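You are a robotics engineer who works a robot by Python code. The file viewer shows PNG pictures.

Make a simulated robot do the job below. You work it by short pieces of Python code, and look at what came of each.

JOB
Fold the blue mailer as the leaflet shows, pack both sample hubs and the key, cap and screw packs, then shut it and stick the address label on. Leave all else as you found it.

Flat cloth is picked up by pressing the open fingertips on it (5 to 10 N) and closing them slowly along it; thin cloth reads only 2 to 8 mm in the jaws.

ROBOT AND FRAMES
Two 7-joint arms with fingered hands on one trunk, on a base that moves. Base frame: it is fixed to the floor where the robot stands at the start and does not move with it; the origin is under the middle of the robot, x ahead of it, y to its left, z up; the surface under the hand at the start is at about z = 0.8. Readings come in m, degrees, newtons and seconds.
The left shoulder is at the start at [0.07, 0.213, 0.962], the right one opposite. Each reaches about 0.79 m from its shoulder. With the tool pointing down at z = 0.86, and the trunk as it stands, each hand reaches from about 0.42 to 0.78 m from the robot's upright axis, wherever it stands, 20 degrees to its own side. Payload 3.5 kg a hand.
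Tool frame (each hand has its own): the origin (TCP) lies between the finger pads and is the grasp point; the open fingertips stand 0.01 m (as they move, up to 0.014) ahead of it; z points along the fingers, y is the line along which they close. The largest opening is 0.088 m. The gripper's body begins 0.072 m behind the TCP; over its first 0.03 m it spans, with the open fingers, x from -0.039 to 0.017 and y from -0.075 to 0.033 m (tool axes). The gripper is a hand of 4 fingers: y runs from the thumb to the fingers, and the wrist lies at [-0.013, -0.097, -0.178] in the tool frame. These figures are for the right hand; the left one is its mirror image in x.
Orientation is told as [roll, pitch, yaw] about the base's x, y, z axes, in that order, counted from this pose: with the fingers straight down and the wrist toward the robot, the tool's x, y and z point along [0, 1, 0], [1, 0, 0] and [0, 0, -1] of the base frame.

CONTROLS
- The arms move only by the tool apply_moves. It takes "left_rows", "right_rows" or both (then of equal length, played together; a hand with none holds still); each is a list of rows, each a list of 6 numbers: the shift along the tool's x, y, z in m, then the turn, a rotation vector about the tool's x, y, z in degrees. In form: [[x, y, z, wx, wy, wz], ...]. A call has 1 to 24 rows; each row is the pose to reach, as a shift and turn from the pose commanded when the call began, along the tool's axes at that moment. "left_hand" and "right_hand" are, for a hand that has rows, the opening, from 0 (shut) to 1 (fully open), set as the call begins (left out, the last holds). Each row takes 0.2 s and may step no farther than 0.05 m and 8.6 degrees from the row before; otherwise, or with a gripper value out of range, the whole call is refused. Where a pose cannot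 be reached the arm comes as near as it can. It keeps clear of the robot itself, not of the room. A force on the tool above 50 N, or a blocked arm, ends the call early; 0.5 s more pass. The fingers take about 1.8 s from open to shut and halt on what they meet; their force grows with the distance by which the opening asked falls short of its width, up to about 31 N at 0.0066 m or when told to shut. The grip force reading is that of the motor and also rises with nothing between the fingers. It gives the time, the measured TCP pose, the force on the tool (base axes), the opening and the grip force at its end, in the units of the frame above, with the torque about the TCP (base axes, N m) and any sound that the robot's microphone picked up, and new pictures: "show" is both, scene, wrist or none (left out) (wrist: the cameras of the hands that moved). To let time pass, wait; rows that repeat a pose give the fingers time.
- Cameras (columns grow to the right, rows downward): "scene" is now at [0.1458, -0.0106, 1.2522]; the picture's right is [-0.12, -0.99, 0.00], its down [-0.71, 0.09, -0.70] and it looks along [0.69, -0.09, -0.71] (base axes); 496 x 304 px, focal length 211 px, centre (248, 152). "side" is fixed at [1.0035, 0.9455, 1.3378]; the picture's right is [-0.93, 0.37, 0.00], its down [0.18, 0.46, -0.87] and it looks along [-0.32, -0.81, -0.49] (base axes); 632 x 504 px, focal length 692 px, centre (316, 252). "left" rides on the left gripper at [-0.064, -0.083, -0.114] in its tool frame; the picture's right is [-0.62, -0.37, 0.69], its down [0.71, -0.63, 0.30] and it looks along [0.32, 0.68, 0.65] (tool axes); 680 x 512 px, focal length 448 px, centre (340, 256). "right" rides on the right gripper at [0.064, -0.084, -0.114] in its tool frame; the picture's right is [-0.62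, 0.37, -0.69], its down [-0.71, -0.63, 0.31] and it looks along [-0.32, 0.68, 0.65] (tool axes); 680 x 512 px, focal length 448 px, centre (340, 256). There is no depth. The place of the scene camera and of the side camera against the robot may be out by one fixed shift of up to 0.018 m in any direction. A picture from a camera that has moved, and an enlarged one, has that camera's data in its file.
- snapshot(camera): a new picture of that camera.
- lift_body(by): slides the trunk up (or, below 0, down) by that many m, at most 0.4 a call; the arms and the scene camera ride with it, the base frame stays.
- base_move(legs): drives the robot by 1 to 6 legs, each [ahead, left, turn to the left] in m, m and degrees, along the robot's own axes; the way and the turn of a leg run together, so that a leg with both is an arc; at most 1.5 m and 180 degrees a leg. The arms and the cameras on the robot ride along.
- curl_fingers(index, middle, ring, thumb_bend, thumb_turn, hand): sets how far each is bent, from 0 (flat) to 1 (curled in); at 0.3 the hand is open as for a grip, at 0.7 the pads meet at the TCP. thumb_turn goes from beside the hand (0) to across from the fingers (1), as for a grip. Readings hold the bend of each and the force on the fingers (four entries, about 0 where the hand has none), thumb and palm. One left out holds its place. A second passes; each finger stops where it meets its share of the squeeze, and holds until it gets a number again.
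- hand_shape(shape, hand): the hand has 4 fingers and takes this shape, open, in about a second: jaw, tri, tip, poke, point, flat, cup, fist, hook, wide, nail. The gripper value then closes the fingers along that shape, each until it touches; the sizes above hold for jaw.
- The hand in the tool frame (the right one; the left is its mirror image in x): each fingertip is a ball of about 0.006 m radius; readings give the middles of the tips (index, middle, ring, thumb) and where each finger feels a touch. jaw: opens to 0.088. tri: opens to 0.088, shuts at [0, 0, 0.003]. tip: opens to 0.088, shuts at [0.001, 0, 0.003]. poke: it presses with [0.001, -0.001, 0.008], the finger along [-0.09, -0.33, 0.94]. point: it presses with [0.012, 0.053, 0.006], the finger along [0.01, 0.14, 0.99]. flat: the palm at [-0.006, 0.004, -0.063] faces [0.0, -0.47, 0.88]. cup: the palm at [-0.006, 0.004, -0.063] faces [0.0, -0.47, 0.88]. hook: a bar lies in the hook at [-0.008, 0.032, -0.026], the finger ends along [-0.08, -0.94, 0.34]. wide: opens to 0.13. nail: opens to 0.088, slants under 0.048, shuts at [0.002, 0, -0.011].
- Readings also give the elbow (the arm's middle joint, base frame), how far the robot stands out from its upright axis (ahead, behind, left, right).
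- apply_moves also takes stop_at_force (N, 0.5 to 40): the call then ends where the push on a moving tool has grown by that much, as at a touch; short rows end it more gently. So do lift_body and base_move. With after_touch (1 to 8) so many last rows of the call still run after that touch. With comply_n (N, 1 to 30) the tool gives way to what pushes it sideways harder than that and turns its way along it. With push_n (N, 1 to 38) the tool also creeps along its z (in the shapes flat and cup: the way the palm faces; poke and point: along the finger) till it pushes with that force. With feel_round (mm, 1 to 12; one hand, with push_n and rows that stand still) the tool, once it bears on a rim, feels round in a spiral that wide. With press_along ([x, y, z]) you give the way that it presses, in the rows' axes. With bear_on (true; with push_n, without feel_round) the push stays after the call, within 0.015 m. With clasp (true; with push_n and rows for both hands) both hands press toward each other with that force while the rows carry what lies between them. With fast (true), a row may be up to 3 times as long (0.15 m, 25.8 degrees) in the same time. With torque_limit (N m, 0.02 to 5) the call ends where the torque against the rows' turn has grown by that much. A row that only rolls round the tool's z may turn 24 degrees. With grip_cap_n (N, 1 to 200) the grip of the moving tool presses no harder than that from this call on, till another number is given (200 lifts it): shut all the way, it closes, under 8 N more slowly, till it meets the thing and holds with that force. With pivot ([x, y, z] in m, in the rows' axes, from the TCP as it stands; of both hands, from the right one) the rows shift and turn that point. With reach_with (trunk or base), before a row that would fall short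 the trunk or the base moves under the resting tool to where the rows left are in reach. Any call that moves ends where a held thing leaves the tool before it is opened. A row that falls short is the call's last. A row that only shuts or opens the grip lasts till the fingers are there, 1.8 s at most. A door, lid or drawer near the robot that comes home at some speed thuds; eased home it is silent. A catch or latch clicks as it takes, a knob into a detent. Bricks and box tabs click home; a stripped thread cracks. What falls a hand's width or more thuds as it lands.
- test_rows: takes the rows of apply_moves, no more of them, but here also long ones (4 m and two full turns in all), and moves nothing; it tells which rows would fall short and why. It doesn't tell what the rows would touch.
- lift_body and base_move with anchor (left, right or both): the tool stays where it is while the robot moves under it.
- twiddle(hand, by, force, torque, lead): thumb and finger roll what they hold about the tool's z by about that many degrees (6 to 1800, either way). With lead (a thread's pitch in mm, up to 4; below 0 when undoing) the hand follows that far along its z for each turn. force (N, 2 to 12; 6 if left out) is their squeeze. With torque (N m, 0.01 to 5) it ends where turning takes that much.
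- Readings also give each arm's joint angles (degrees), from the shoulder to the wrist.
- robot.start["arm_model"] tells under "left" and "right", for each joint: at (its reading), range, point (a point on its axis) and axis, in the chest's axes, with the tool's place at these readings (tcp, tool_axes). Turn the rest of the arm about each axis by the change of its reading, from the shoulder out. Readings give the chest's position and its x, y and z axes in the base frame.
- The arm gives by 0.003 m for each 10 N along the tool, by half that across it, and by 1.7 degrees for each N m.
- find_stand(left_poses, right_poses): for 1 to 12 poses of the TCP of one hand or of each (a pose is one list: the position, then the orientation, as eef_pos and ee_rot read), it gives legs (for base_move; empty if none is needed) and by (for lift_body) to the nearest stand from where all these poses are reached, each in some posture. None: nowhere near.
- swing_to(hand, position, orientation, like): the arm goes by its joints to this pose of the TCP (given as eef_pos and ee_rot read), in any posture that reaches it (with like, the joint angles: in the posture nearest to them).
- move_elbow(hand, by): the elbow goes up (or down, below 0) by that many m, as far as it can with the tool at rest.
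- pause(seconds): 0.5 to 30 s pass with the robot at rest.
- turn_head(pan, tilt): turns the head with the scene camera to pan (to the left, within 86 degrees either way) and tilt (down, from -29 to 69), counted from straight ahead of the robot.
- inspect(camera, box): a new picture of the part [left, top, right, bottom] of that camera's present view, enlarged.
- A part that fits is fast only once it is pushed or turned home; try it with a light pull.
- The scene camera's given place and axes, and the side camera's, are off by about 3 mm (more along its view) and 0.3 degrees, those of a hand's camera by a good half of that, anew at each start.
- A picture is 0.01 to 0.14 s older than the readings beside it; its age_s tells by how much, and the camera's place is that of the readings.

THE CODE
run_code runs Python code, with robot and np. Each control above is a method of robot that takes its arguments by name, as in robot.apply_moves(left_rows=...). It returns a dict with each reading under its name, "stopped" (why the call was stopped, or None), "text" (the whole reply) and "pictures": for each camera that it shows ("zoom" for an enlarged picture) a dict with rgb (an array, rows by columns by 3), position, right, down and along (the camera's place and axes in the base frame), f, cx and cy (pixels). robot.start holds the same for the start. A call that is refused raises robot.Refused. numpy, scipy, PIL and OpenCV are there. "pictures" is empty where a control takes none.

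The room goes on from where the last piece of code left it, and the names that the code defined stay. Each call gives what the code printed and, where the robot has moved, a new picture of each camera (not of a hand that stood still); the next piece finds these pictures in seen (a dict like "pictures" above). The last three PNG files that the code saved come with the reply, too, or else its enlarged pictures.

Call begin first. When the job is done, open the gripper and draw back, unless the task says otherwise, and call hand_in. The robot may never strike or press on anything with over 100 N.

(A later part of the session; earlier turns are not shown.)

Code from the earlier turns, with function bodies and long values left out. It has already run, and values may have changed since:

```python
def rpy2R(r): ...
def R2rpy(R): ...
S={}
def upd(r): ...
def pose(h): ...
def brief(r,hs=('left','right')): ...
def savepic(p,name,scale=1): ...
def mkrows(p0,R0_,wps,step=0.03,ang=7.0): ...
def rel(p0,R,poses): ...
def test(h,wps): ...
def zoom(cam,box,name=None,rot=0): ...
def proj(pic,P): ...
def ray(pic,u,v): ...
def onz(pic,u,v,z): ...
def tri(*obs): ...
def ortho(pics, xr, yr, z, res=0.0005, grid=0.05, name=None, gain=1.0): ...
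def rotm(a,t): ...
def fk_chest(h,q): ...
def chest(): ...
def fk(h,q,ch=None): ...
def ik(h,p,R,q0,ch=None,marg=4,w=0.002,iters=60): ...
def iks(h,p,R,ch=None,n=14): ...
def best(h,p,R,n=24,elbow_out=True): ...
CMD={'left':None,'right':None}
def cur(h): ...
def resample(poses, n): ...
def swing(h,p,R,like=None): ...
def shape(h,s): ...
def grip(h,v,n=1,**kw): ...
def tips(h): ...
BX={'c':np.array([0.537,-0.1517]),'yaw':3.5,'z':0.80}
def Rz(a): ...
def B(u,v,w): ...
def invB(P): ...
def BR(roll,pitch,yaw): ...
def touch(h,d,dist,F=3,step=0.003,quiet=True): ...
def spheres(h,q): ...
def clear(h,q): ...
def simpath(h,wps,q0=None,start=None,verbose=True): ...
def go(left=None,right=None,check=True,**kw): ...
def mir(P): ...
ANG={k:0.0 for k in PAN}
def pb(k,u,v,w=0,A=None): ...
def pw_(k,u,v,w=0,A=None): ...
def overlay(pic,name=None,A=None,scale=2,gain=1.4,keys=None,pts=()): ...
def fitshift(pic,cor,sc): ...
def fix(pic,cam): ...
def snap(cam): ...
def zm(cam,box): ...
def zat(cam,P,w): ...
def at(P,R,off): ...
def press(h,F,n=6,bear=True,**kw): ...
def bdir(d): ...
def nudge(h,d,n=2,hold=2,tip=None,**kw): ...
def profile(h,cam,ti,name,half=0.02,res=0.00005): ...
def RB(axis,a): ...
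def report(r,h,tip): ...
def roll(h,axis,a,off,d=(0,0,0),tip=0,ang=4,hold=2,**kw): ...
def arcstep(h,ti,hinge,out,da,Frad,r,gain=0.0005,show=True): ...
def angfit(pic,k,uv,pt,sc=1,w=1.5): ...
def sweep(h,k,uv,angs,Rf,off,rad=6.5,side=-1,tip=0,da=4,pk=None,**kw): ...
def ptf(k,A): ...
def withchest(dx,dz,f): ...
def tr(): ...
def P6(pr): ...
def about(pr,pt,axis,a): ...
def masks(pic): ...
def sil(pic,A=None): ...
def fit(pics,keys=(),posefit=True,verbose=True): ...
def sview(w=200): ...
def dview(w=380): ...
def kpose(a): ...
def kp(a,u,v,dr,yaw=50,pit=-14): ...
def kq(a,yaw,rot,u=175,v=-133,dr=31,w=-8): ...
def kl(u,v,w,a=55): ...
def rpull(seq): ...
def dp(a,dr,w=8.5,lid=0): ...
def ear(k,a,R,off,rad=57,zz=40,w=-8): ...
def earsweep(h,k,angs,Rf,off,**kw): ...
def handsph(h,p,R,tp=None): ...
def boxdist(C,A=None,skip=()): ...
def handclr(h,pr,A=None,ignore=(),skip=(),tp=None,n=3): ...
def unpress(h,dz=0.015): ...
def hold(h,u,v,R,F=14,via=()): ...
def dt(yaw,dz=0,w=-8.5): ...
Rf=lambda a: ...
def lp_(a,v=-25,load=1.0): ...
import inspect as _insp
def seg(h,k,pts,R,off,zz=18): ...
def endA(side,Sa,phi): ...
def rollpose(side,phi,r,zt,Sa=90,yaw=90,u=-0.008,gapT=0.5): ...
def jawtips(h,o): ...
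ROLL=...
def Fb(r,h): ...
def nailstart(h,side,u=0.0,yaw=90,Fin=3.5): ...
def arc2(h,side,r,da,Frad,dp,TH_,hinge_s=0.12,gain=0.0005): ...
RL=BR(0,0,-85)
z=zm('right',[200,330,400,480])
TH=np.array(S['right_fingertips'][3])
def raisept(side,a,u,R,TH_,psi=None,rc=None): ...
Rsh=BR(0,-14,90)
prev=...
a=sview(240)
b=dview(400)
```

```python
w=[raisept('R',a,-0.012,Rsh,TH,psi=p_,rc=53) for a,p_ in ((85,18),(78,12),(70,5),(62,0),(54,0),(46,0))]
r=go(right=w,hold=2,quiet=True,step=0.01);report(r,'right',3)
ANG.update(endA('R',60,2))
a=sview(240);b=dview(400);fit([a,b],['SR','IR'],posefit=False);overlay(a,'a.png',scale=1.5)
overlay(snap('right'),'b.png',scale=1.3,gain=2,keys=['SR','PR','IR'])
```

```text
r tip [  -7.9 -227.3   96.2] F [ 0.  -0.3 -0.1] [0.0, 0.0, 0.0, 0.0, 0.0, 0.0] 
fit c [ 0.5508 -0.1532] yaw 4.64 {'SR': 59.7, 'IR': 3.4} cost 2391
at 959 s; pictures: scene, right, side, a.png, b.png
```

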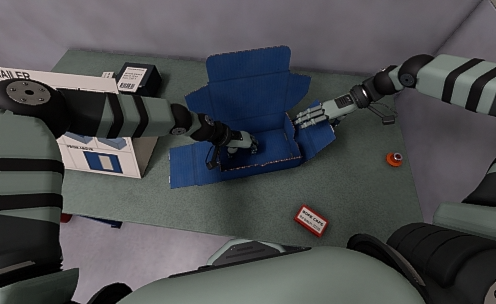

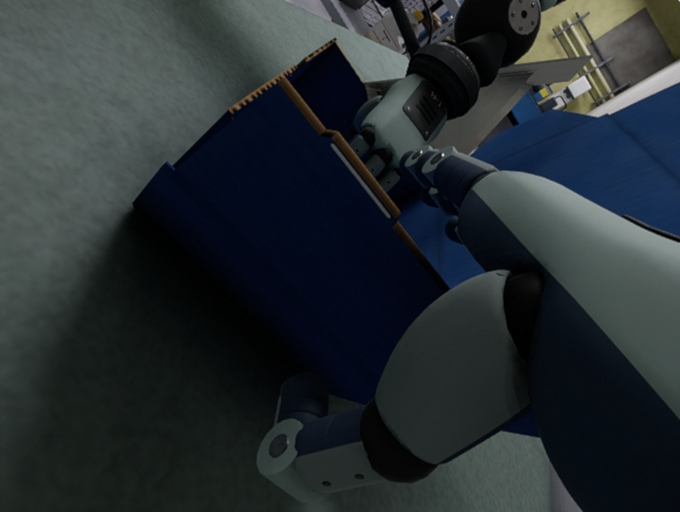

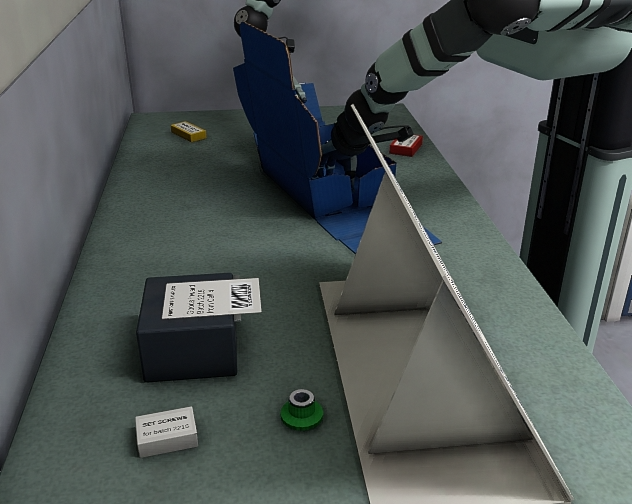

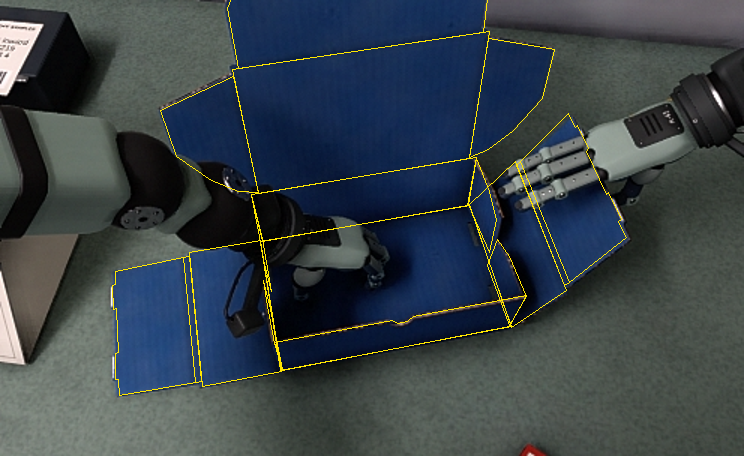

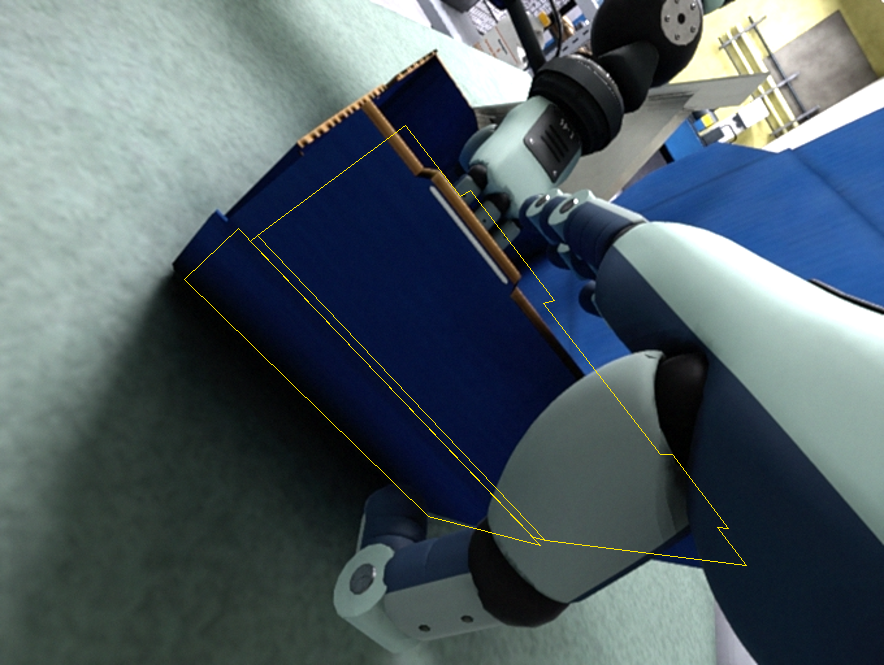

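```python
p,R=cur('right');print(handclr('right',(p,R)))
out=[(p+bdir([0,-0.005,0.03]),R),at(B(-0.008,-0.27,0.145),BR(0,-25,90),TH),at(B(-0.008,-0.30,0.10),BR(0,-50,90),TH)]
for x in out: print(np.round(invB(x[0]),3),handclr('right',x))
simpath('right',out)
def fingerpose(side,Sa,phi,r,p,o,u=-0.008,back=0):
    sg=-1 if side=='R' else 1;h='right' if side=='R' else 'left'
    Fg=pb('I'+side,0,sg*(205+r),-(7.5+back),endA(side,Sa,phi));Fg[0]=u
    return at(B(*Fg),BR(0,p,-sg*90),[0,0.006+0.044*o,0.003])
APP=[(60,4,45,-57,25),(60,4,45,-57,0),(70,12,45,-57,0),(80,20,45,-57,0),(90,26,46,-57,0),(90,38,47,-57,0)]
w=[]
for Sa,phi,r_,p_,bk in APP:
    x=fingerpose('R',Sa,phi,r_,p_,0.77,back=bk);w.append(x)
    print(Sa,phi,np.round(invB(x[0]),3),handclr('right',x,endA('R',Sa,phi),tp=jawtips('right',0.77),ignore=('t0','t1','t2')))
simpath('right',out+w)
```

```text
[(24, 'IR', 'f0'), (50, 'FeR', 't0'), (53, 'KeR', 't2')]
[-0.013 -0.2    0.122] [(28, 'IR', 't3'), (75, 'PR', 't3'), (80, 'DR', 't2')]
[-0.009 -0.242  0.146] [(51, 'IR', 't0'), (82, 'DR', 't2'), (102, 'lid', 't2')]
[-0.009 -0.275  0.113] [(54, 'IR', 't0'), (77, 'table', 'th'), (100, 'DR', 't2')]
right sim err 0.000 jointmargin 7 {'rwall': 0.098, 'bwall': 0.24, 'leaf': 0.514, 'table': 0.101} [  74.   58.   71.   43.   19. -108. -143.]
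60 4 [-0.006 -0.237  0.07 ] [(26, 'table', 'th'), (33, 'IR', 'f1'), (68, 'PR', 'f1')]
60 4 [-0.006 -0.214  0.081] [(8, 'IR', 'f1'), (37, 'table', 'th'), (58, 'PR', 'f1')]
70 12 [-0.006 -0.188  0.095] [(13, 'IR', 'f1'), (50, 'table', 'th'), (54, 'PR', 't3')]
80 20 [-0.006 -0.159  0.101] [(17, 'IR', 'f1'), (38, 'PR', 't3'), (38, 'SR', 't3')]
90 26 [-0.006 -0.131  0.101] [(18, 'IR', 'f1'), (21, 'SR', 't3'), (26, 'FeR', 't3')]
90 38 [-0.006 -0.12   0.098] [(11, 'SR', 't3'), (16, 'FeR', 't3'), (18, 'KeR', 't3')]
right sim err 0.000 jointmargin 4 {'rwall': 0.098, 'bwall': 0.24, 'leaf': 0.467, 'table': 0.04} [  54.   57.  105.   70.   38.  -80. -152.]
at 959 s; pictures: none, as the robot has not moved
```

```python
out=[(p+bdir([0,-0.005,0.03]),R),at(B(-0.008,-0.275,0.16),BR(0,-25,90),TH)]
r=go(right=out,quiet=True);report(r,'right',3)
shape('right','jaw');grip('right',0.77,n=4);print(S['right_fingertips'])
FT=[0,0.006+0.044*0.77,0.003]
w=[at(B(-0.008,-0.232,0.16),BR(0,-35,90),FT),fingerpose('R',60,4,48,-42,0.77,back=18)]
w2=[fingerpose('R',Sa,phi,r_,p_,0.77) for Sa,phi,r_,p_ in ((60,4,47,-43),(70,12,46,-48),(80,20,46,-53),(90,26,46,-57),(90,38,47,-57))]
for x in w+w2[:1]: print(np.round(invB(x[0]),3),handclr('right',x,ignore=('t0','t1','t2')))
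simpath('right',w+w2)
r=go(right=w,quiet=True,step=0.02);report(r,'right',1)
for x in w2:
    r=go(right=[x],quiet=True,step=0.008,hold=2);report(r,'right',1)
    if r['stopped'] or sum(S['right_finger forces'])>5: break
ANG.update(endA('R',90,38))
a=sview(240);overlay(a,'a.png',scale=1.5)
```

```text
r tip [  -5.4 -278.2  160.5] F [ 0.9 -0.3  0.1] [0.0, 0.0, 0.1, 0.0, 0.1, 0.1] 
[[0.0049, 0.0403, 0.003], [-0.0087, 0.0392, 0.0036], [-0.0233, 0.0396, 0.0007], [-0.0006, -0.0408, 0.0035]]
[-0.006 -0.266  0.14 ] [(50, 'IR', 'f1'), (100, 'DR', 'f2'), (107, 'table', 't3')]
[-0.006 -0.239  0.084] [(20, 'IR', 'f1'), (47, 'table', 't3'), (66, 'PR', 'f1')]
[-0.006 -0.222  0.09 ] [(2, 'IR', 'f1'), (53, 'table', 't3'), (61, 'PR', 'f1')]
right sim err 0.000 jointmargin 23 {'rwall': 0.099, 'bwall': 0.245, 'leaf': 0.467, 'table': 0.068} [  55.   59.  102.   73.   24.  -80. -141.]
r tip [   3.1 -209.9  105.6] F [ 0.5  0.3 -0.5] [0.0, 0.1, 0.1, 0.0, 0.1, 0.1] 
r tip [   3.6 -193.   115. ] F [-0.2 -0.3 -0.1] [0.0, 0.0, 0.0, 0.0, 0.0, 0.1] 
r tip [   3.2 -166.4  126.4] F [ 0.3 -0.5  0.1] [0.0, 0.4, 0.0, 0.1, 0.1, 0.0] 
r tip [   5.7 -138.   131.9] F [ 0.1 -0.6 -0.1] [0.3, 0.1, 0.0, 0.0, 0.0, 0.0] 
r tip [   7.1 -110.   131.1] F [ 0.3 -1.5  0.6] [0.3, 1.5, 0.0, 0.0, 0.0, 0.0] 
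r tip [   9.  -100.2  130.6] F [-0.5 -1.9  0.8] [0.0, 2.0, 0.0, 0.0, 0.0, 0.0]
at 973 s; pictures: scene, right, side, a.png
```

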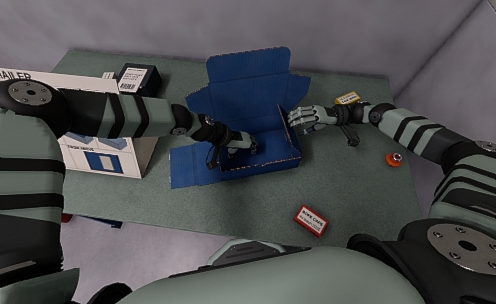

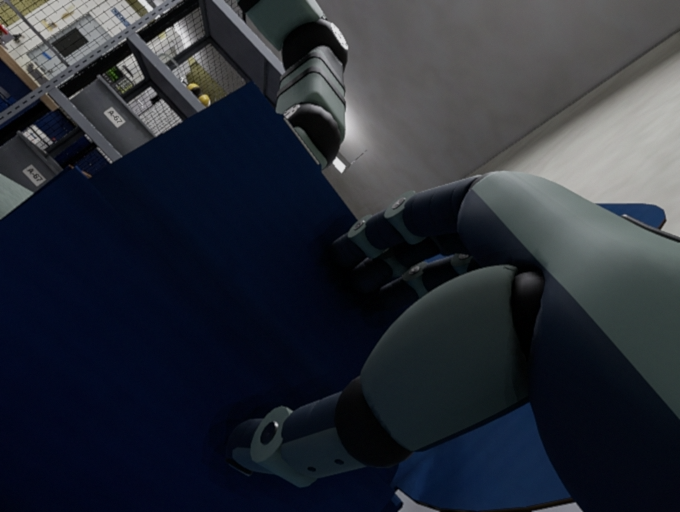

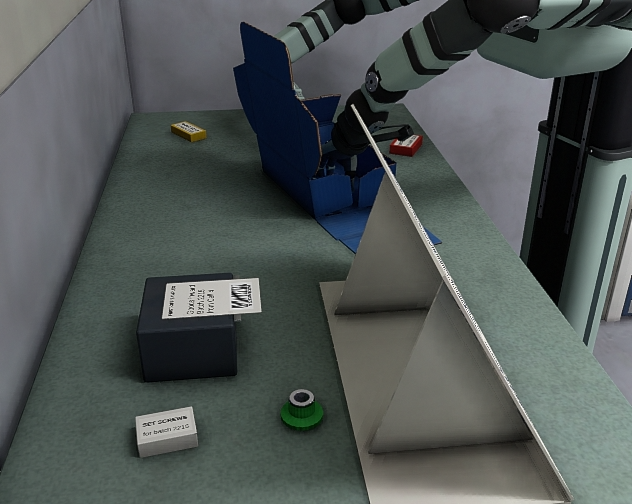

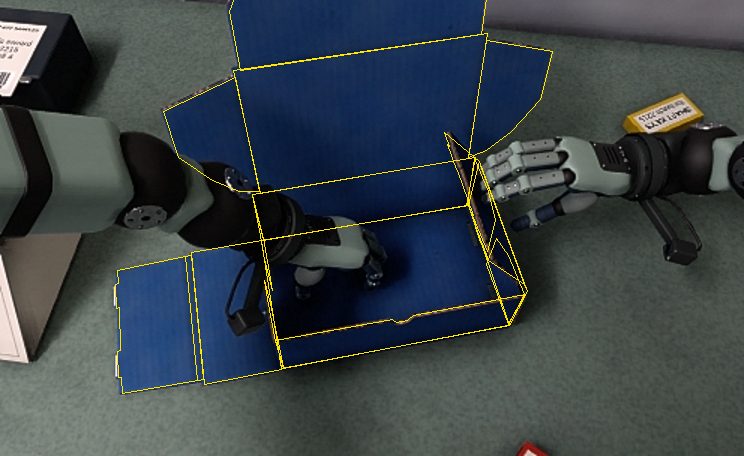

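```python
def rollstep(h,side,phi,r_,zt,gapT=0.5,Sa=90,n=4):
    x,o,p_=rollpose(side,phi,r_,zt,gapT=gapT,Sa=Sa)
    p0,R0_=cur(h);rows=rel(p0,R0_,mkrows(p0,R0_,[x],0.005,3.0));rows+=[rows[-1]]*2
    r=upd(robot.apply_moves(**{h+'_rows':rows,h+'_hand':float(np.clip(o,0,1))}));CMD[h]=None if r['stopped'] else x
    t=invB(tips(h))*1000
    print(phi,'o %.2f'%o,'fing',np.round(t[1],1),'thumb',np.round(t[3],1),'F',np.round(Fb(r,h),1),r[h+'_finger forces'],r['stopped'],[l for l in r['text'].split('\n') if 'sound' in l or 'click' in l or 'heard' in l])
    return r
for phi,r_,zt in ROLL[:5]:
    r=rollstep('right','R',phi,r_,zt)
    if r['stopped'] or max(S['right_finger forces'])>6: break
ANG.update(endA('R',90,phi))
a=sview(240);overlay(a,'a.png',scale=1.5);overlay(snap('left'),'b.png',scale=1.3,gain=2,keys=['SR','PR','IR','KeR','FeR'])
```

```text
50 o 0.77 fing [ 10.  -86.9 125.3] thumb [   4.7 -132.5   56.1] F [ 0.  -2.6  0.8] [0.1, 2.1, 0.0, 0.0, 0.0, 0.0] None []
65 o 0.77 fing [  8.8 -76.6 116.1] thumb [   4.2 -133.7   59. ] F [ 0.2 -1.4  1.9] [0.1, 1.8, 0.1, 0.1, 0.1, 0.0] None []
80 o 0.74 fing [  7.5 -66.1 102. ] thumb [   2.6 -133.4   59.4] F [-0.  -1.4  2.1] [0.0, 1.8, 0.1, 0.0, 0.1, 0.1] None []
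95 o 0.70 fing [  8.5 -63.5  90.3] thumb [   3.  -132.    62.6] F [-0.4 -0.7  2. ] [0.0, 1.6, 0.0, 0.1, 0.0, 0.1] None []
110 o 0.66 fing [  7.4 -62.4  76.7] thumb [   1.9 -132.4   62.7] F [0.7 0.1 1.5] [0.1, 2.0, 0.0, 0.0, 0.0, 0.1] None []
at 981 s; pictures: scene, right, side, a.png, b.png
```

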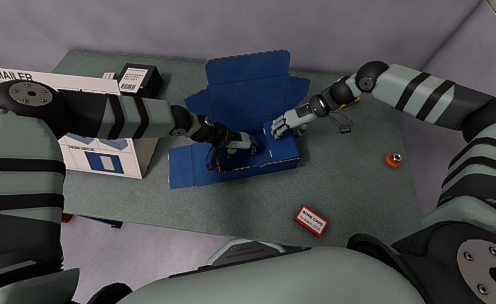

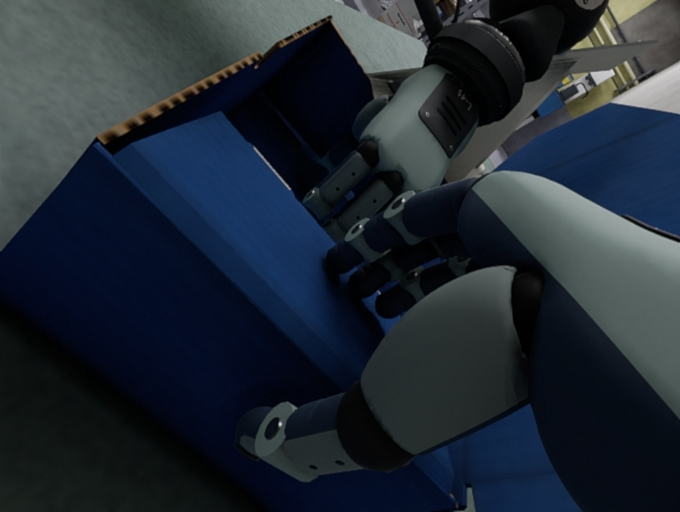

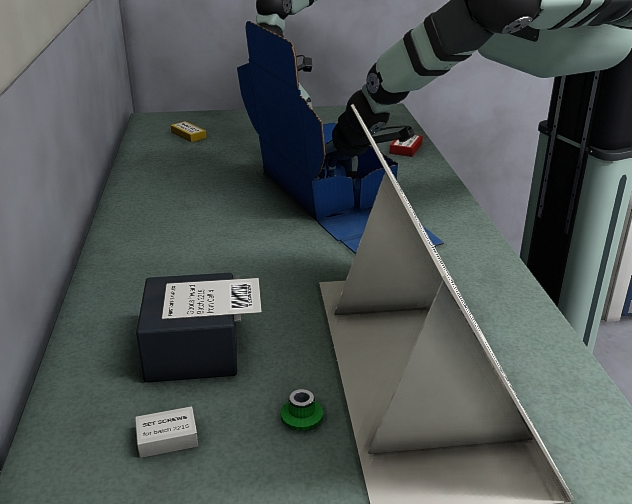

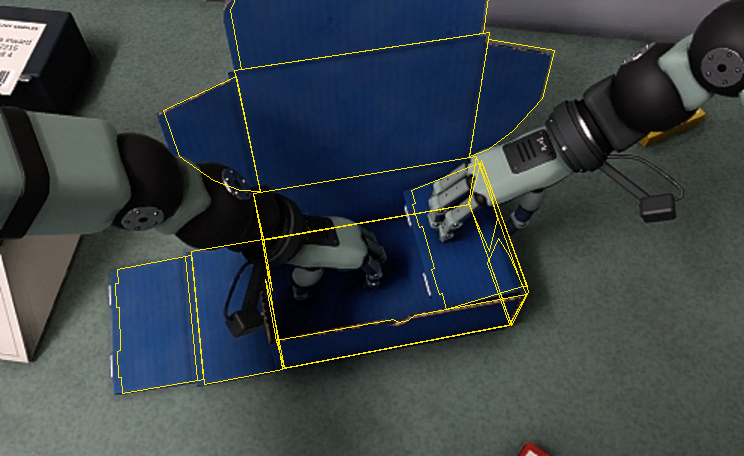

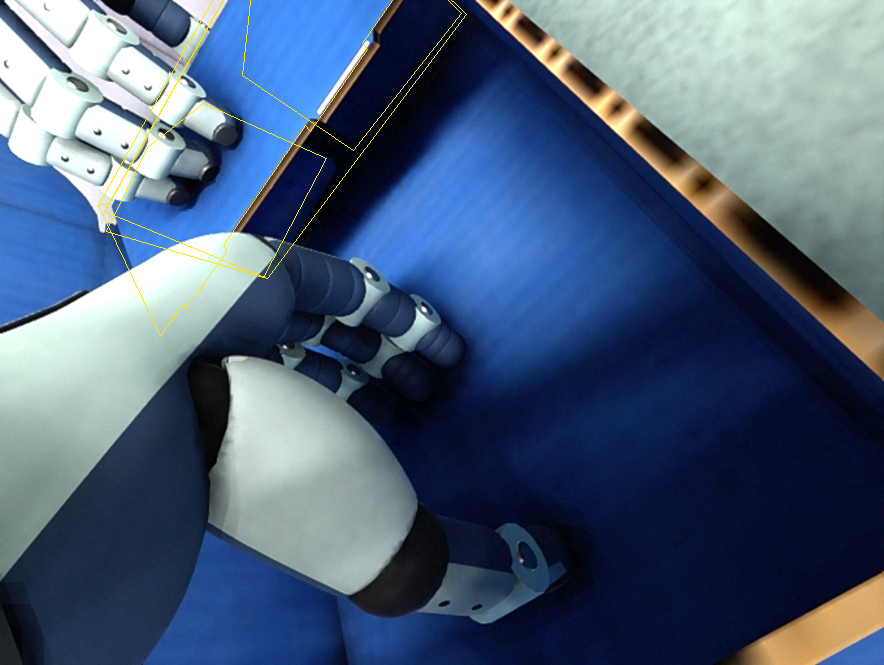

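```python
brief(r)
a=sview(240);b=dview(400);fit([a,b],['K'],posefit=True)
for phi,r_,zt in ROLL[4:8]:
    r=rollstep('right','R',phi,r_,zt,gapT=-0.5)
    if r['stopped'] or max(S['right_finger forces'])>6: break
ANG.update(endA('R',90,phi))
a=sview(240);overlay(a,'a.png',scale=1.5);overlay(snap('left'),'b.png',scale=1.3,gain=2,keys=['SR','PR','IR','base'])
```

```text
t 981.5 stopped: None
  left [0.5425, -0.1056, 0.8125] [0.5, -0.5, -80.3] F [0.3, 2.5, 14.0] gap 0.0518 ff [2.5, 5.8, 0.1, 0.0, 6.4, 0.0] q [98.3, 13.6, 48.2, 96.0, 12.0, -4.4, -90.0]
  right [0.5588, -0.2507, 0.8719] [0.1, -11.8, 94.3] F [1.5, 0.4, 1.8] gap 0.0576 ff [0.1, 2.0, 0.0, 0.0, 0.0, 0.1] q [81.8, 58.7, 84.6, 94.7, 47.0, -33.8, -137.2]
   right joints allow a turn about the tool's z of: [320.0, -120.0] | stops so far: 1
fit c [ 0.5494 -0.1465] yaw 4.35 {'K': 84.5} cost 2048
110 o 0.65 fing [  7.8 -62.5  74.2] thumb [   2.1 -131.9   60.9] F [0.3 0.1 1.4] [0.1, 1.5, 0.1, 0.1, 0.0, 0.0] None []
125 o 0.57 fing [  7.8 -75.6  61. ] thumb [   2.  -128.1   56.5] F [-0.2 -4.   2.4] [1.0, 1.2, 0.2, 0.1, 5.4, 0.0] None []
140 o 0.47 fing [  8.9 -76.8  50.5] thumb [   2.3 -132.1   48. ] F [0.4 0.7 2.3] [1.5, 0.1, 0.6, 0.1, 0.0, 0.0] None []
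155 o 0.36 fing [  8.6 -89.   40.9] thumb [   2.2 -130.1   41.6] F [0.3 0.4 1.6] [2.1, 0.6, 0.0, 0.0, 5.3, 0.0] None []
at 988 s; pictures: scene, right, left, side, a.png, b.png
```

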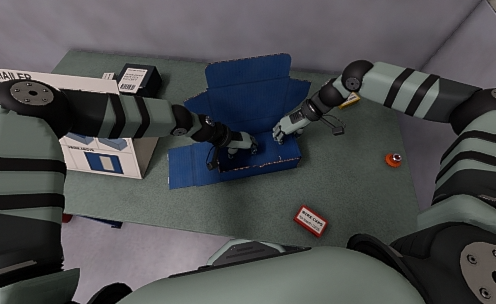

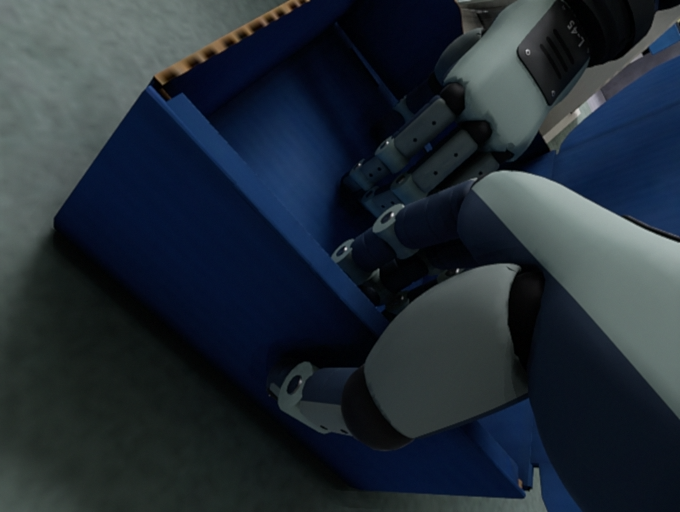

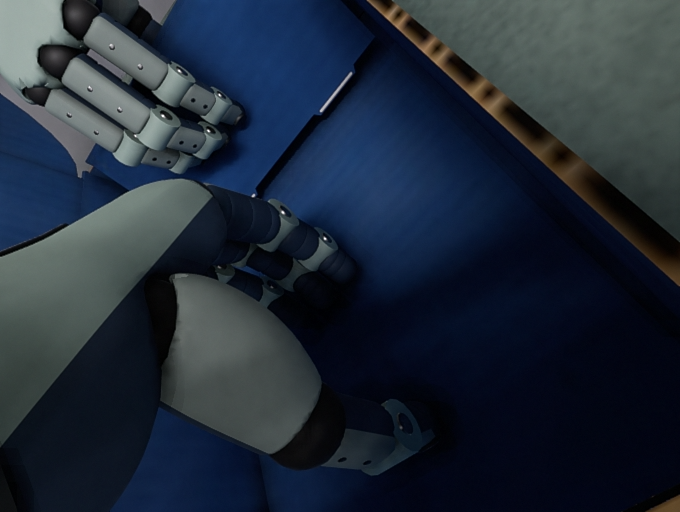

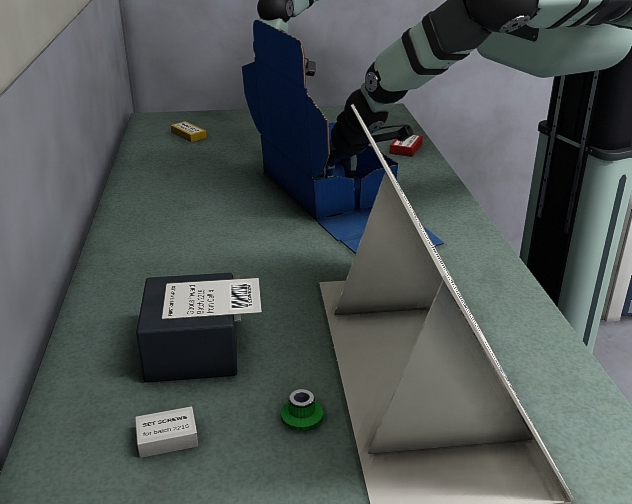

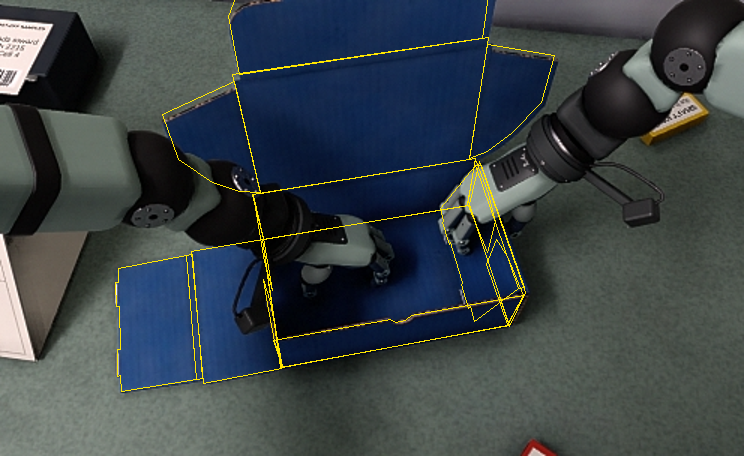

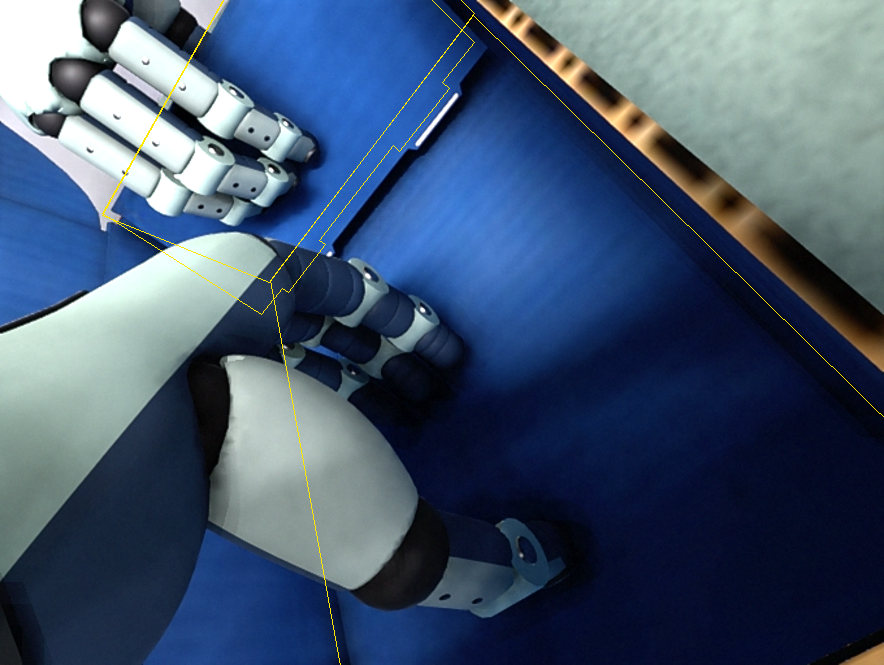

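```python
for phi,r_,zt in [(162,47,38),(170,47,35),(176,47,33)]:
    r=rollstep('right','R',phi,r_,zt,gapT=0.5)
    print('   ',[l for l in r['text'].split('\n') if not any(l.startswith(k) for k in ('left_','right_','clock','trunk travel','robot x','stands out','chest','head pan','stops so far')) and 'joints allow' not in l])
    if r['stopped'] or max(S['right_finger forces'])>14: break
ANG.update(endA('R',90,phi))
overlay(snap('left'),'b.png',scale=1.3,gain=2,keys=['SR','PR','IR','base'])
z=zm('left',[200,0,440,180]);savepic(z,'a.png',1)
```

```text
162 o 0.31 fing [  8.1 -94.3  39.8] thumb [   0.7 -130.1   40.9] F [ 0.6 -2.6  2.8] [1.3, 0.3, 0.4, 0.0, 2.3, 0.1] None []
    []
170 o 0.24 fing [ 10.5 -97.8  36.9] thumb [   1.1 -127.7   39.7] F [ 0.4 -0.9  4.6] [6.6, 2.3, 1.7, 0.0, 10.8, 0.0] None []
    []
176 o 0.18 fing [  9.8 -98.1  37.1] thumb [   1.2 -128.5   39.8] F [-0.1  2.   6.5] [12.5, 5.6, 3.2, 0.1, 17.9, 0.1] None []
    []
at 991 s; pictures: scene, right, left, side, b.png, a.png
```

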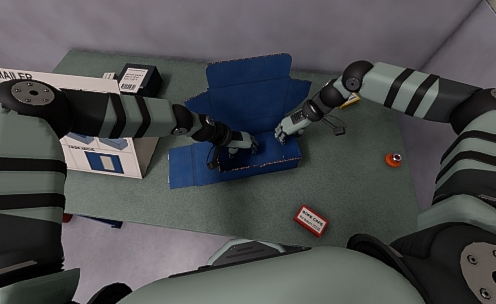

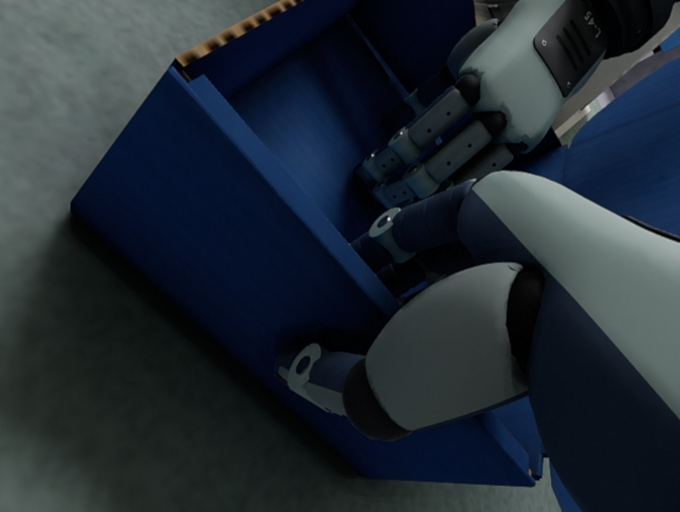

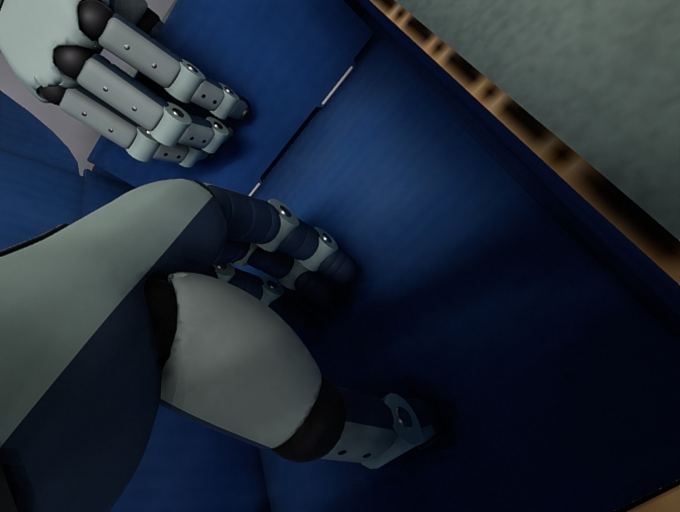

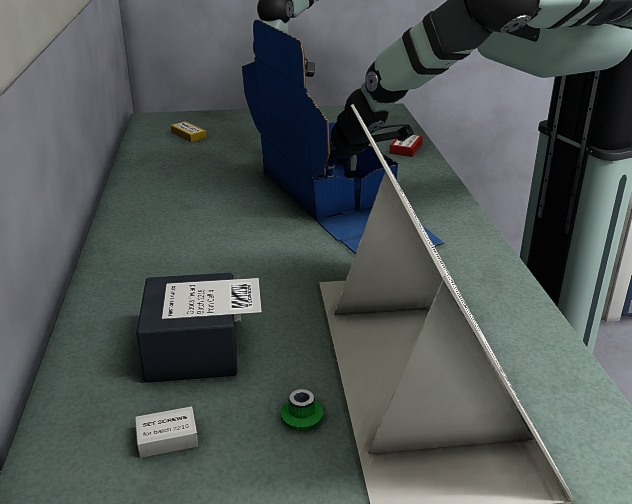

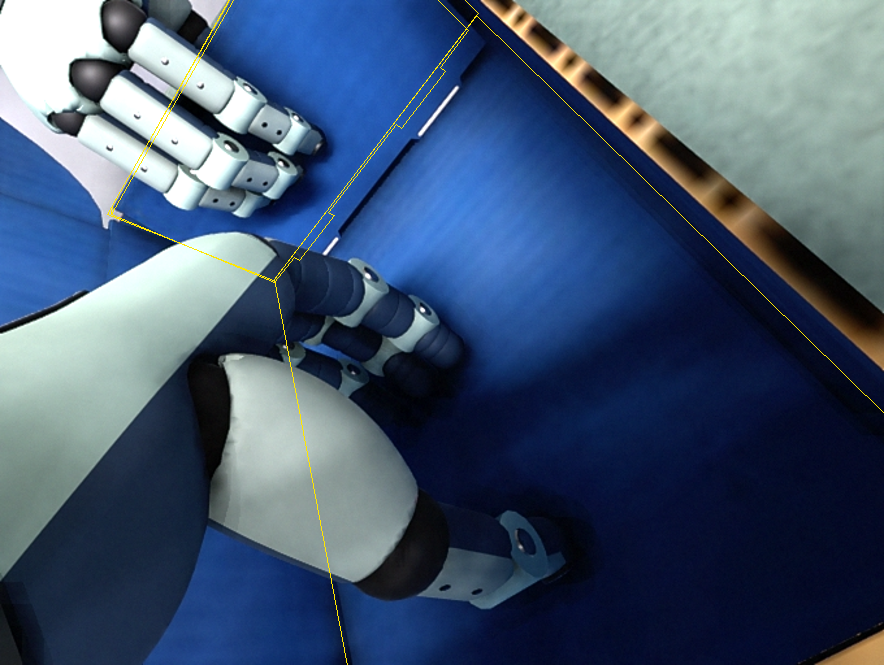

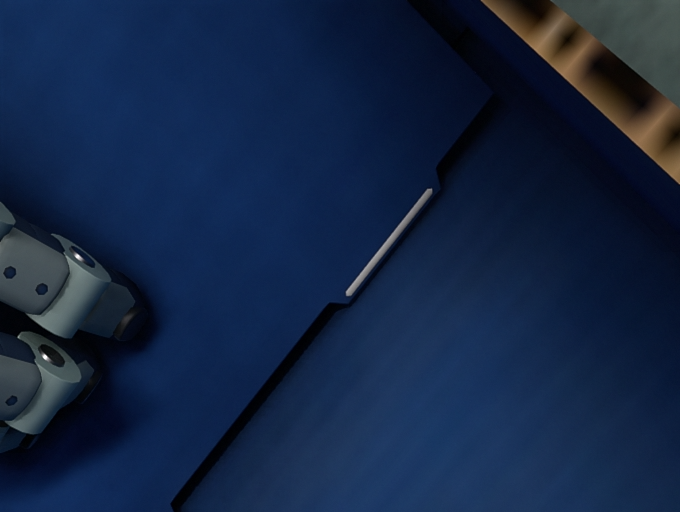

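```python
z=zm('left',[300,40,400,115]);z2=dict(z);z2['rgb']=np.clip(z['rgb']*2.2,0,255).astype(np.uint8);savepic(z2,'a.png',1)
zr=zm('right',[140,30,260,120]);z3=dict(zr);z3['rgb']=np.clip(zr['rgb']*2.5,0,255).astype(np.uint8);savepic(z3,'b.png',1)
zs=zm('right',[470,400,590,490]);z4=dict(zs);z4['rgb']=np.clip(zs['rgb']*2.5,0,255).astype(np.uint8);savepic(z4,'c.png',1)
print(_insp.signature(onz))
```

```text
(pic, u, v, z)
at 991 s; pictures: a.png, b.png, c.png
```

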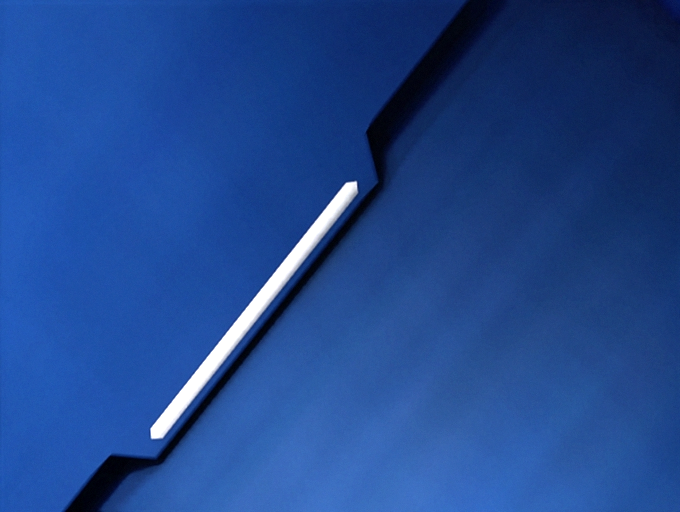

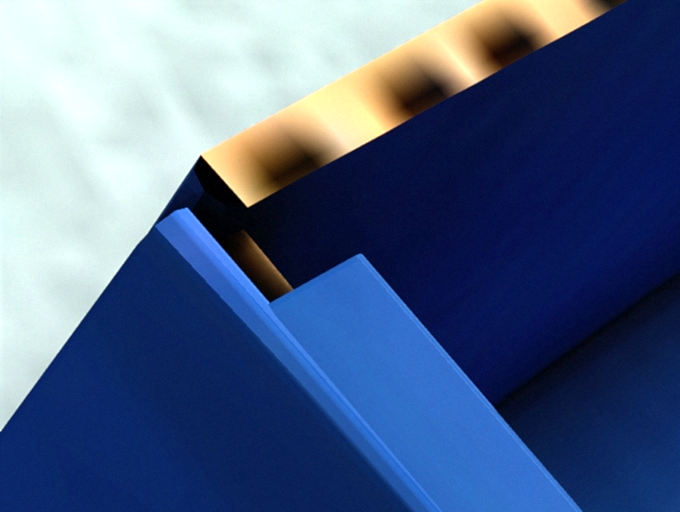

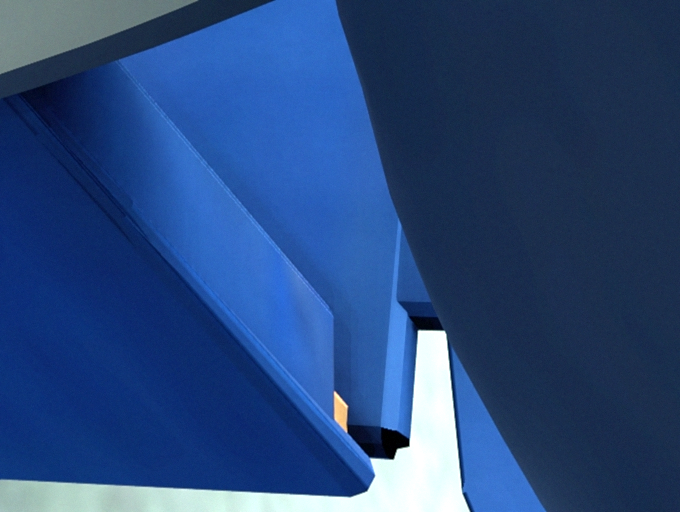

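```python
def ray(pic,u,v): 
    d=np.array(pic['along'])+np.array(pic['right'])*(u-pic['cx'])/pic['f']+np.array(pic['down'])*(v-pic['cy'])/pic['f'];return np.array(pic['position']),d
def onplane(pic,u,v,ax,val):
    o,d=ray(pic,u,v);ob=invB(o);db=d@Rz(BX['yaw']);t=(val-ob[ax])/db[ax];return (ob+t*db)*1000
for pic,pts,uu in ((zr,[(272,303),(360,255)],-0.073),(zs,[(333,420),(333,313)],0.073)):
    a_,b_=[onplane(pic,*p_,0,uu) for p_ in pts];print(np.round(a_,1),np.round(b_,1),'slope',np.degrees(np.arctan2(b_[2]-a_[2],b_[1]-a_[1])))
print('tab',[np.round(onplane(z,*p_,2,0.004),1) for p_ in ((378,182),(158,459))])
print('F top',np.round(onplane(zr,203,157,0,-0.0785),1),np.round(onplane(zr,187,208,0,-0.078),1))
```

```text
[ -73.  -148.6  108.1] [ -73.  -144.5  107.7] slope -6.888810280808571
[  73.  -120.1   79.9] [  73.  -113.5   79.2] slope -5.523038278144007
tab [array([-55.4, -92.4,   4. ]), array([-29.5, -92.3,   4. ])]
F top [ -78.5 -140.2  101.6] [ -78.  -140.4  100. ]
at 991 s; pictures: none, as the robot has not moved
```

```python
def extra(r): return [l for l in r['text'].split('\n') if not any(l.startswith(k) for k in ('left_','right_','clock','trunk travel','robot x','stands out','chest','head pan','stops so far')) and 'joints allow' not in l]
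def pinchto(h,x,o,n_hold=3,**kw):
    p0,R0_=cur(h);rows=rel(p0,R0_,mkrows(p0,R0_,[x],0.004,2.0));rows+=[rows[-1]]*n_hold
    r=upd(robot.apply_moves(**{h+'_rows':rows,h+'_hand':float(np.clip(o,0,1))},**kw));CMD[h]=None if r['stopped'] else x
    t=invB(tips(h))*1000
    print('o %.2f'%o,'fing',np.round(t[1],1),'thumb',np.round(t[3],1),'F',np.round(Fb(r,h),1),r[h+'_finger forces'],'gap',r[h+'_finger_gap'],extra(r))
    return r
R90=BR(0,0,90)
r=pinchto('right',(B(-0.004,-0.1115,0.0415),R90),0.33)
r=pinchto('right',(B(-0.004,-0.108,0.024),R90),0.40)
for s_,o in ((0.1105,0.31),(0.112,0.24),(0.1135,0.17)):
    r=pinchto('right',(B(-0.004,-s_,0.025),R90),o)
    if r['stopped']: break
z=zm('left',[200,0,440,180]);savepic(z,'a.png',1)
```

```text
o 0.33 fing [ 13.1 -92.5  36.9] thumb [   4.2 -132.3   39.2] F [-0.6  0.6  0.9] [0.5, 0.4, 0.3, 0.1, 0.0, 0.1] gap 0.0321 []
o 0.40 fing [ 12.3 -85.1  20. ] thumb [   5.2 -135.4   20.8] F [0.5 0.8 0.8] [0.8, 0.0, 0.2, 0.0, 0.0, 0.0] gap 0.0378 []
o 0.31 fing [ 11.2 -94.7  21. ] thumb [   3.9 -129.6   21.2] F [-0.1 -0.2 -0.1] [4.9, 1.8, 1.1, 0.0, 9.5, 0.0] gap 0.0254 []
o 0.24 fing [ 13.1 -98.   19.3] thumb [   3.4 -130.3   22. ] F [-0.5 -1.5  1.1] [2.5, 1.0, 0.6, 0.1, 5.2, 0.0] gap 0.0223 []
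o 0.17 fing [  12.6 -106.    20.1] thumb [   4.  -126.3   21.6] F [ 0.  -3.7  0. ] [1.3, 0.0, 0.0, 0.0, 4.2, 0.1] gap 0.0139 ['heard: click, click']
at 999 s; pictures: scene, right, side, a.png
```

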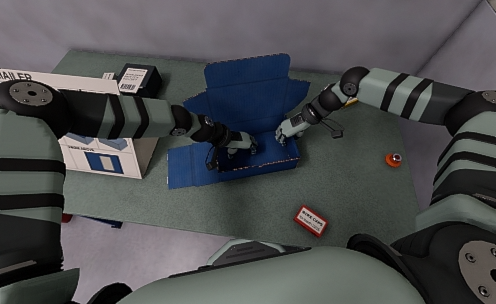

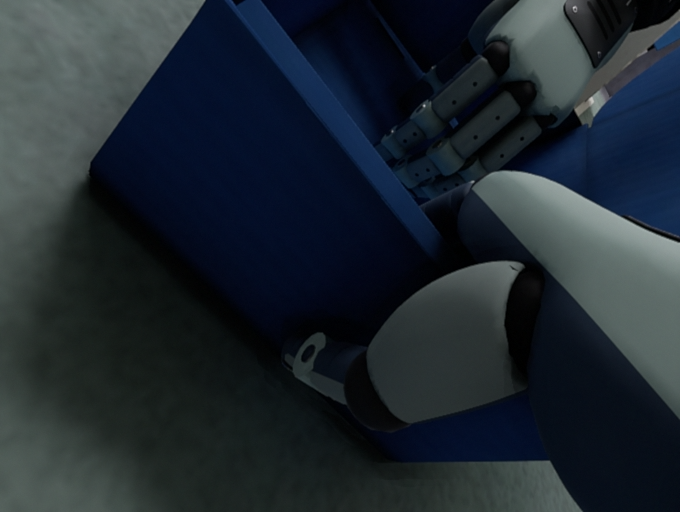

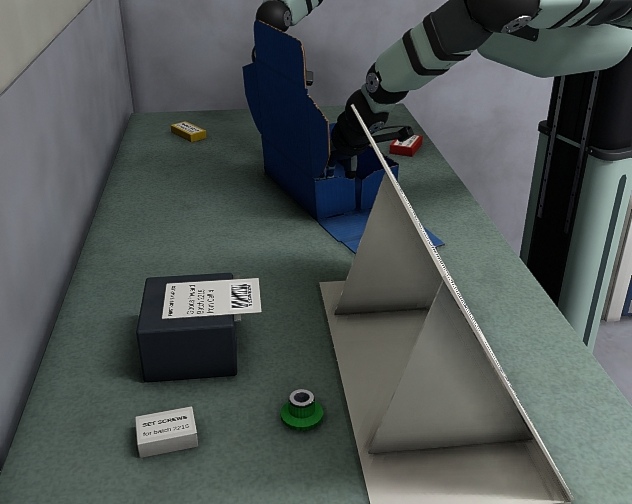

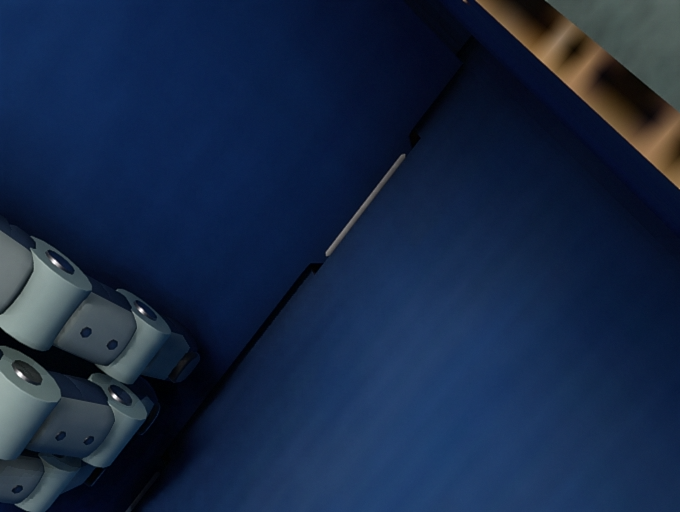

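```python
r=pinchto('right',(B(-0.004,-0.1155,0.025),R90),0.0,grip_cap_n=12,n_hold=4)
r=pinchto('right',(B(-0.004,-0.1155,0.0235),R90),0.0,n_hold=3)
z=zm('left',[200,0,440,180]);z['rgb']=np.clip(z['rgb']*2.0,0,255).astype(np.uint8);savepic(z,'a.png',1)
ANG.update(SR=90,PR=90,IR=90,KeR=90,FeR=90)
a=sview(240);b=dview(400);fit([a,b],['K'],posefit=True);overlay(a,'b.png',scale=1.5)
```

```text
o 0.00 fing [  12.2 -107.3   21.1] thumb [   3.5 -125.7   22.3] F [ 0.9 -2.1  0.1] [4.5, 1.2, 0.7, 0.1, 8.9, 0.0] gap 0.0126 ['heard: click, click']
o 0.00 fing [  12.2 -107.2   20.7] thumb [   3.5 -125.6   21.9] F [ 0.6 -2.8  2.5] [4.8, 1.2, 0.8, 0.1, 9.4, 0.0] gap 0.0127 []
fit c [ 0.5487 -0.1434] yaw 4.19 {'K': 87.4} cost 2112
at 1001 s; pictures: scene, side, a.png, b.png
```

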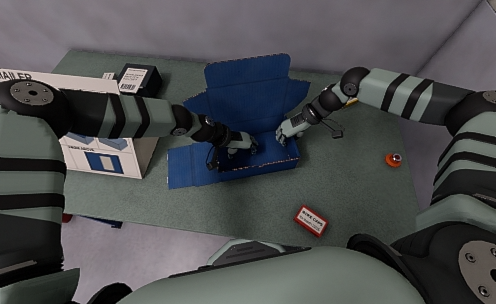

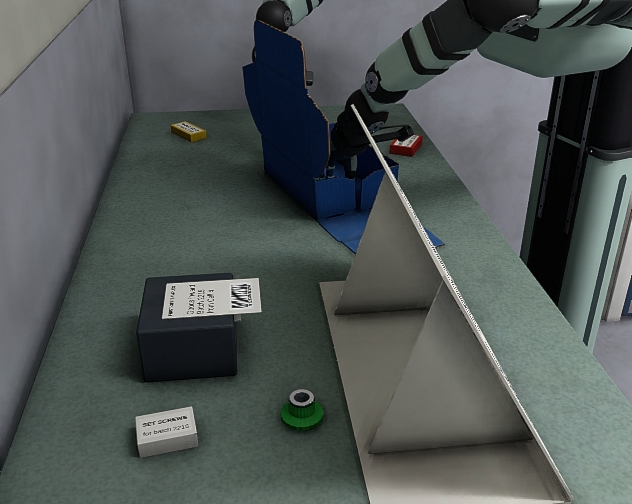

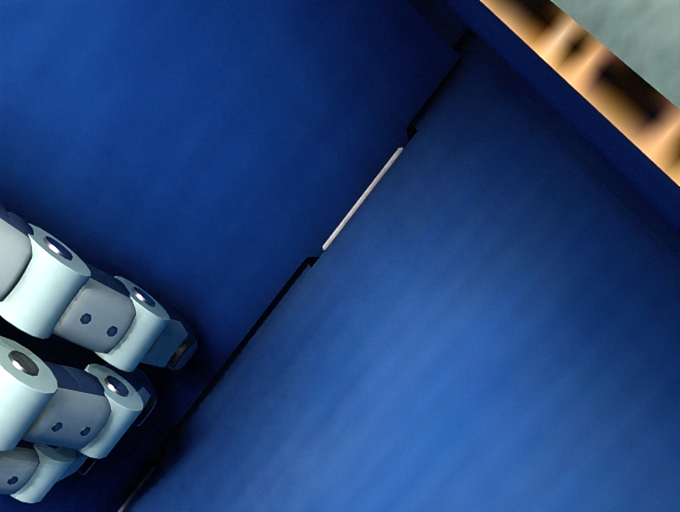

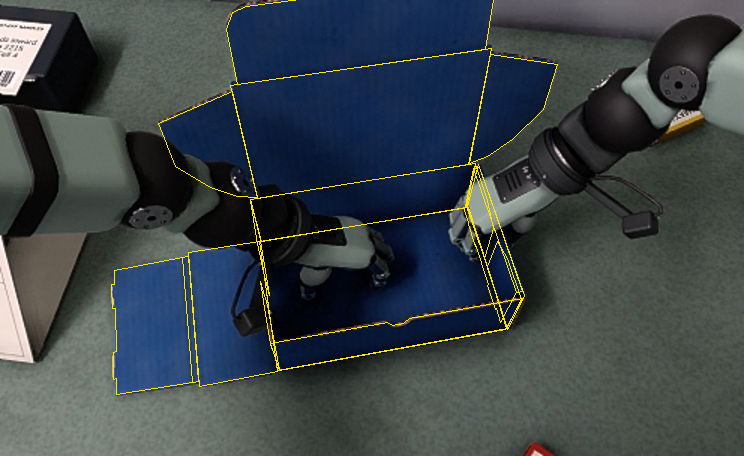

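```python
x=cur('right');x=(x[0]+[0,0,0.001],x[1])
r=pinchto('right',x,0.22,grip_cap_n=200,n_hold=3)
r=pinchto('right',x,0.45,n_hold=4)
z=zm('left',[200,0,440,180]);z['rgb']=np.clip(z['rgb']*2.0,0,255).astype(np.uint8);savepic(z,'a.png',1)
z=zm('left',[280,20,380,95]);z2=dict(z);z2['rgb']=np.clip(z['rgb']*2.2,0,255).astype(np.uint8);savepic(z2,'b.png',1)
```

```text
o 0.22 fing [  13.8 -108.    19.3] thumb [   5.2 -131.7   21.2] F [-0.1 -0.5  0.4] [0.0, 0.0, 0.0, 0.1, 0.0, 0.0] gap 0.0187 []
o 0.45 fing [ 13.4 -95.7  19.8] thumb [   6.3 -148.5   20.8] F [-0.1 -0.2  0.1] [0.0, 0.1, 0.0, 0.0, 0.0, 0.1] gap 0.0395 []
at 1004 s; pictures: scene, right, side, a.png, b.png
```

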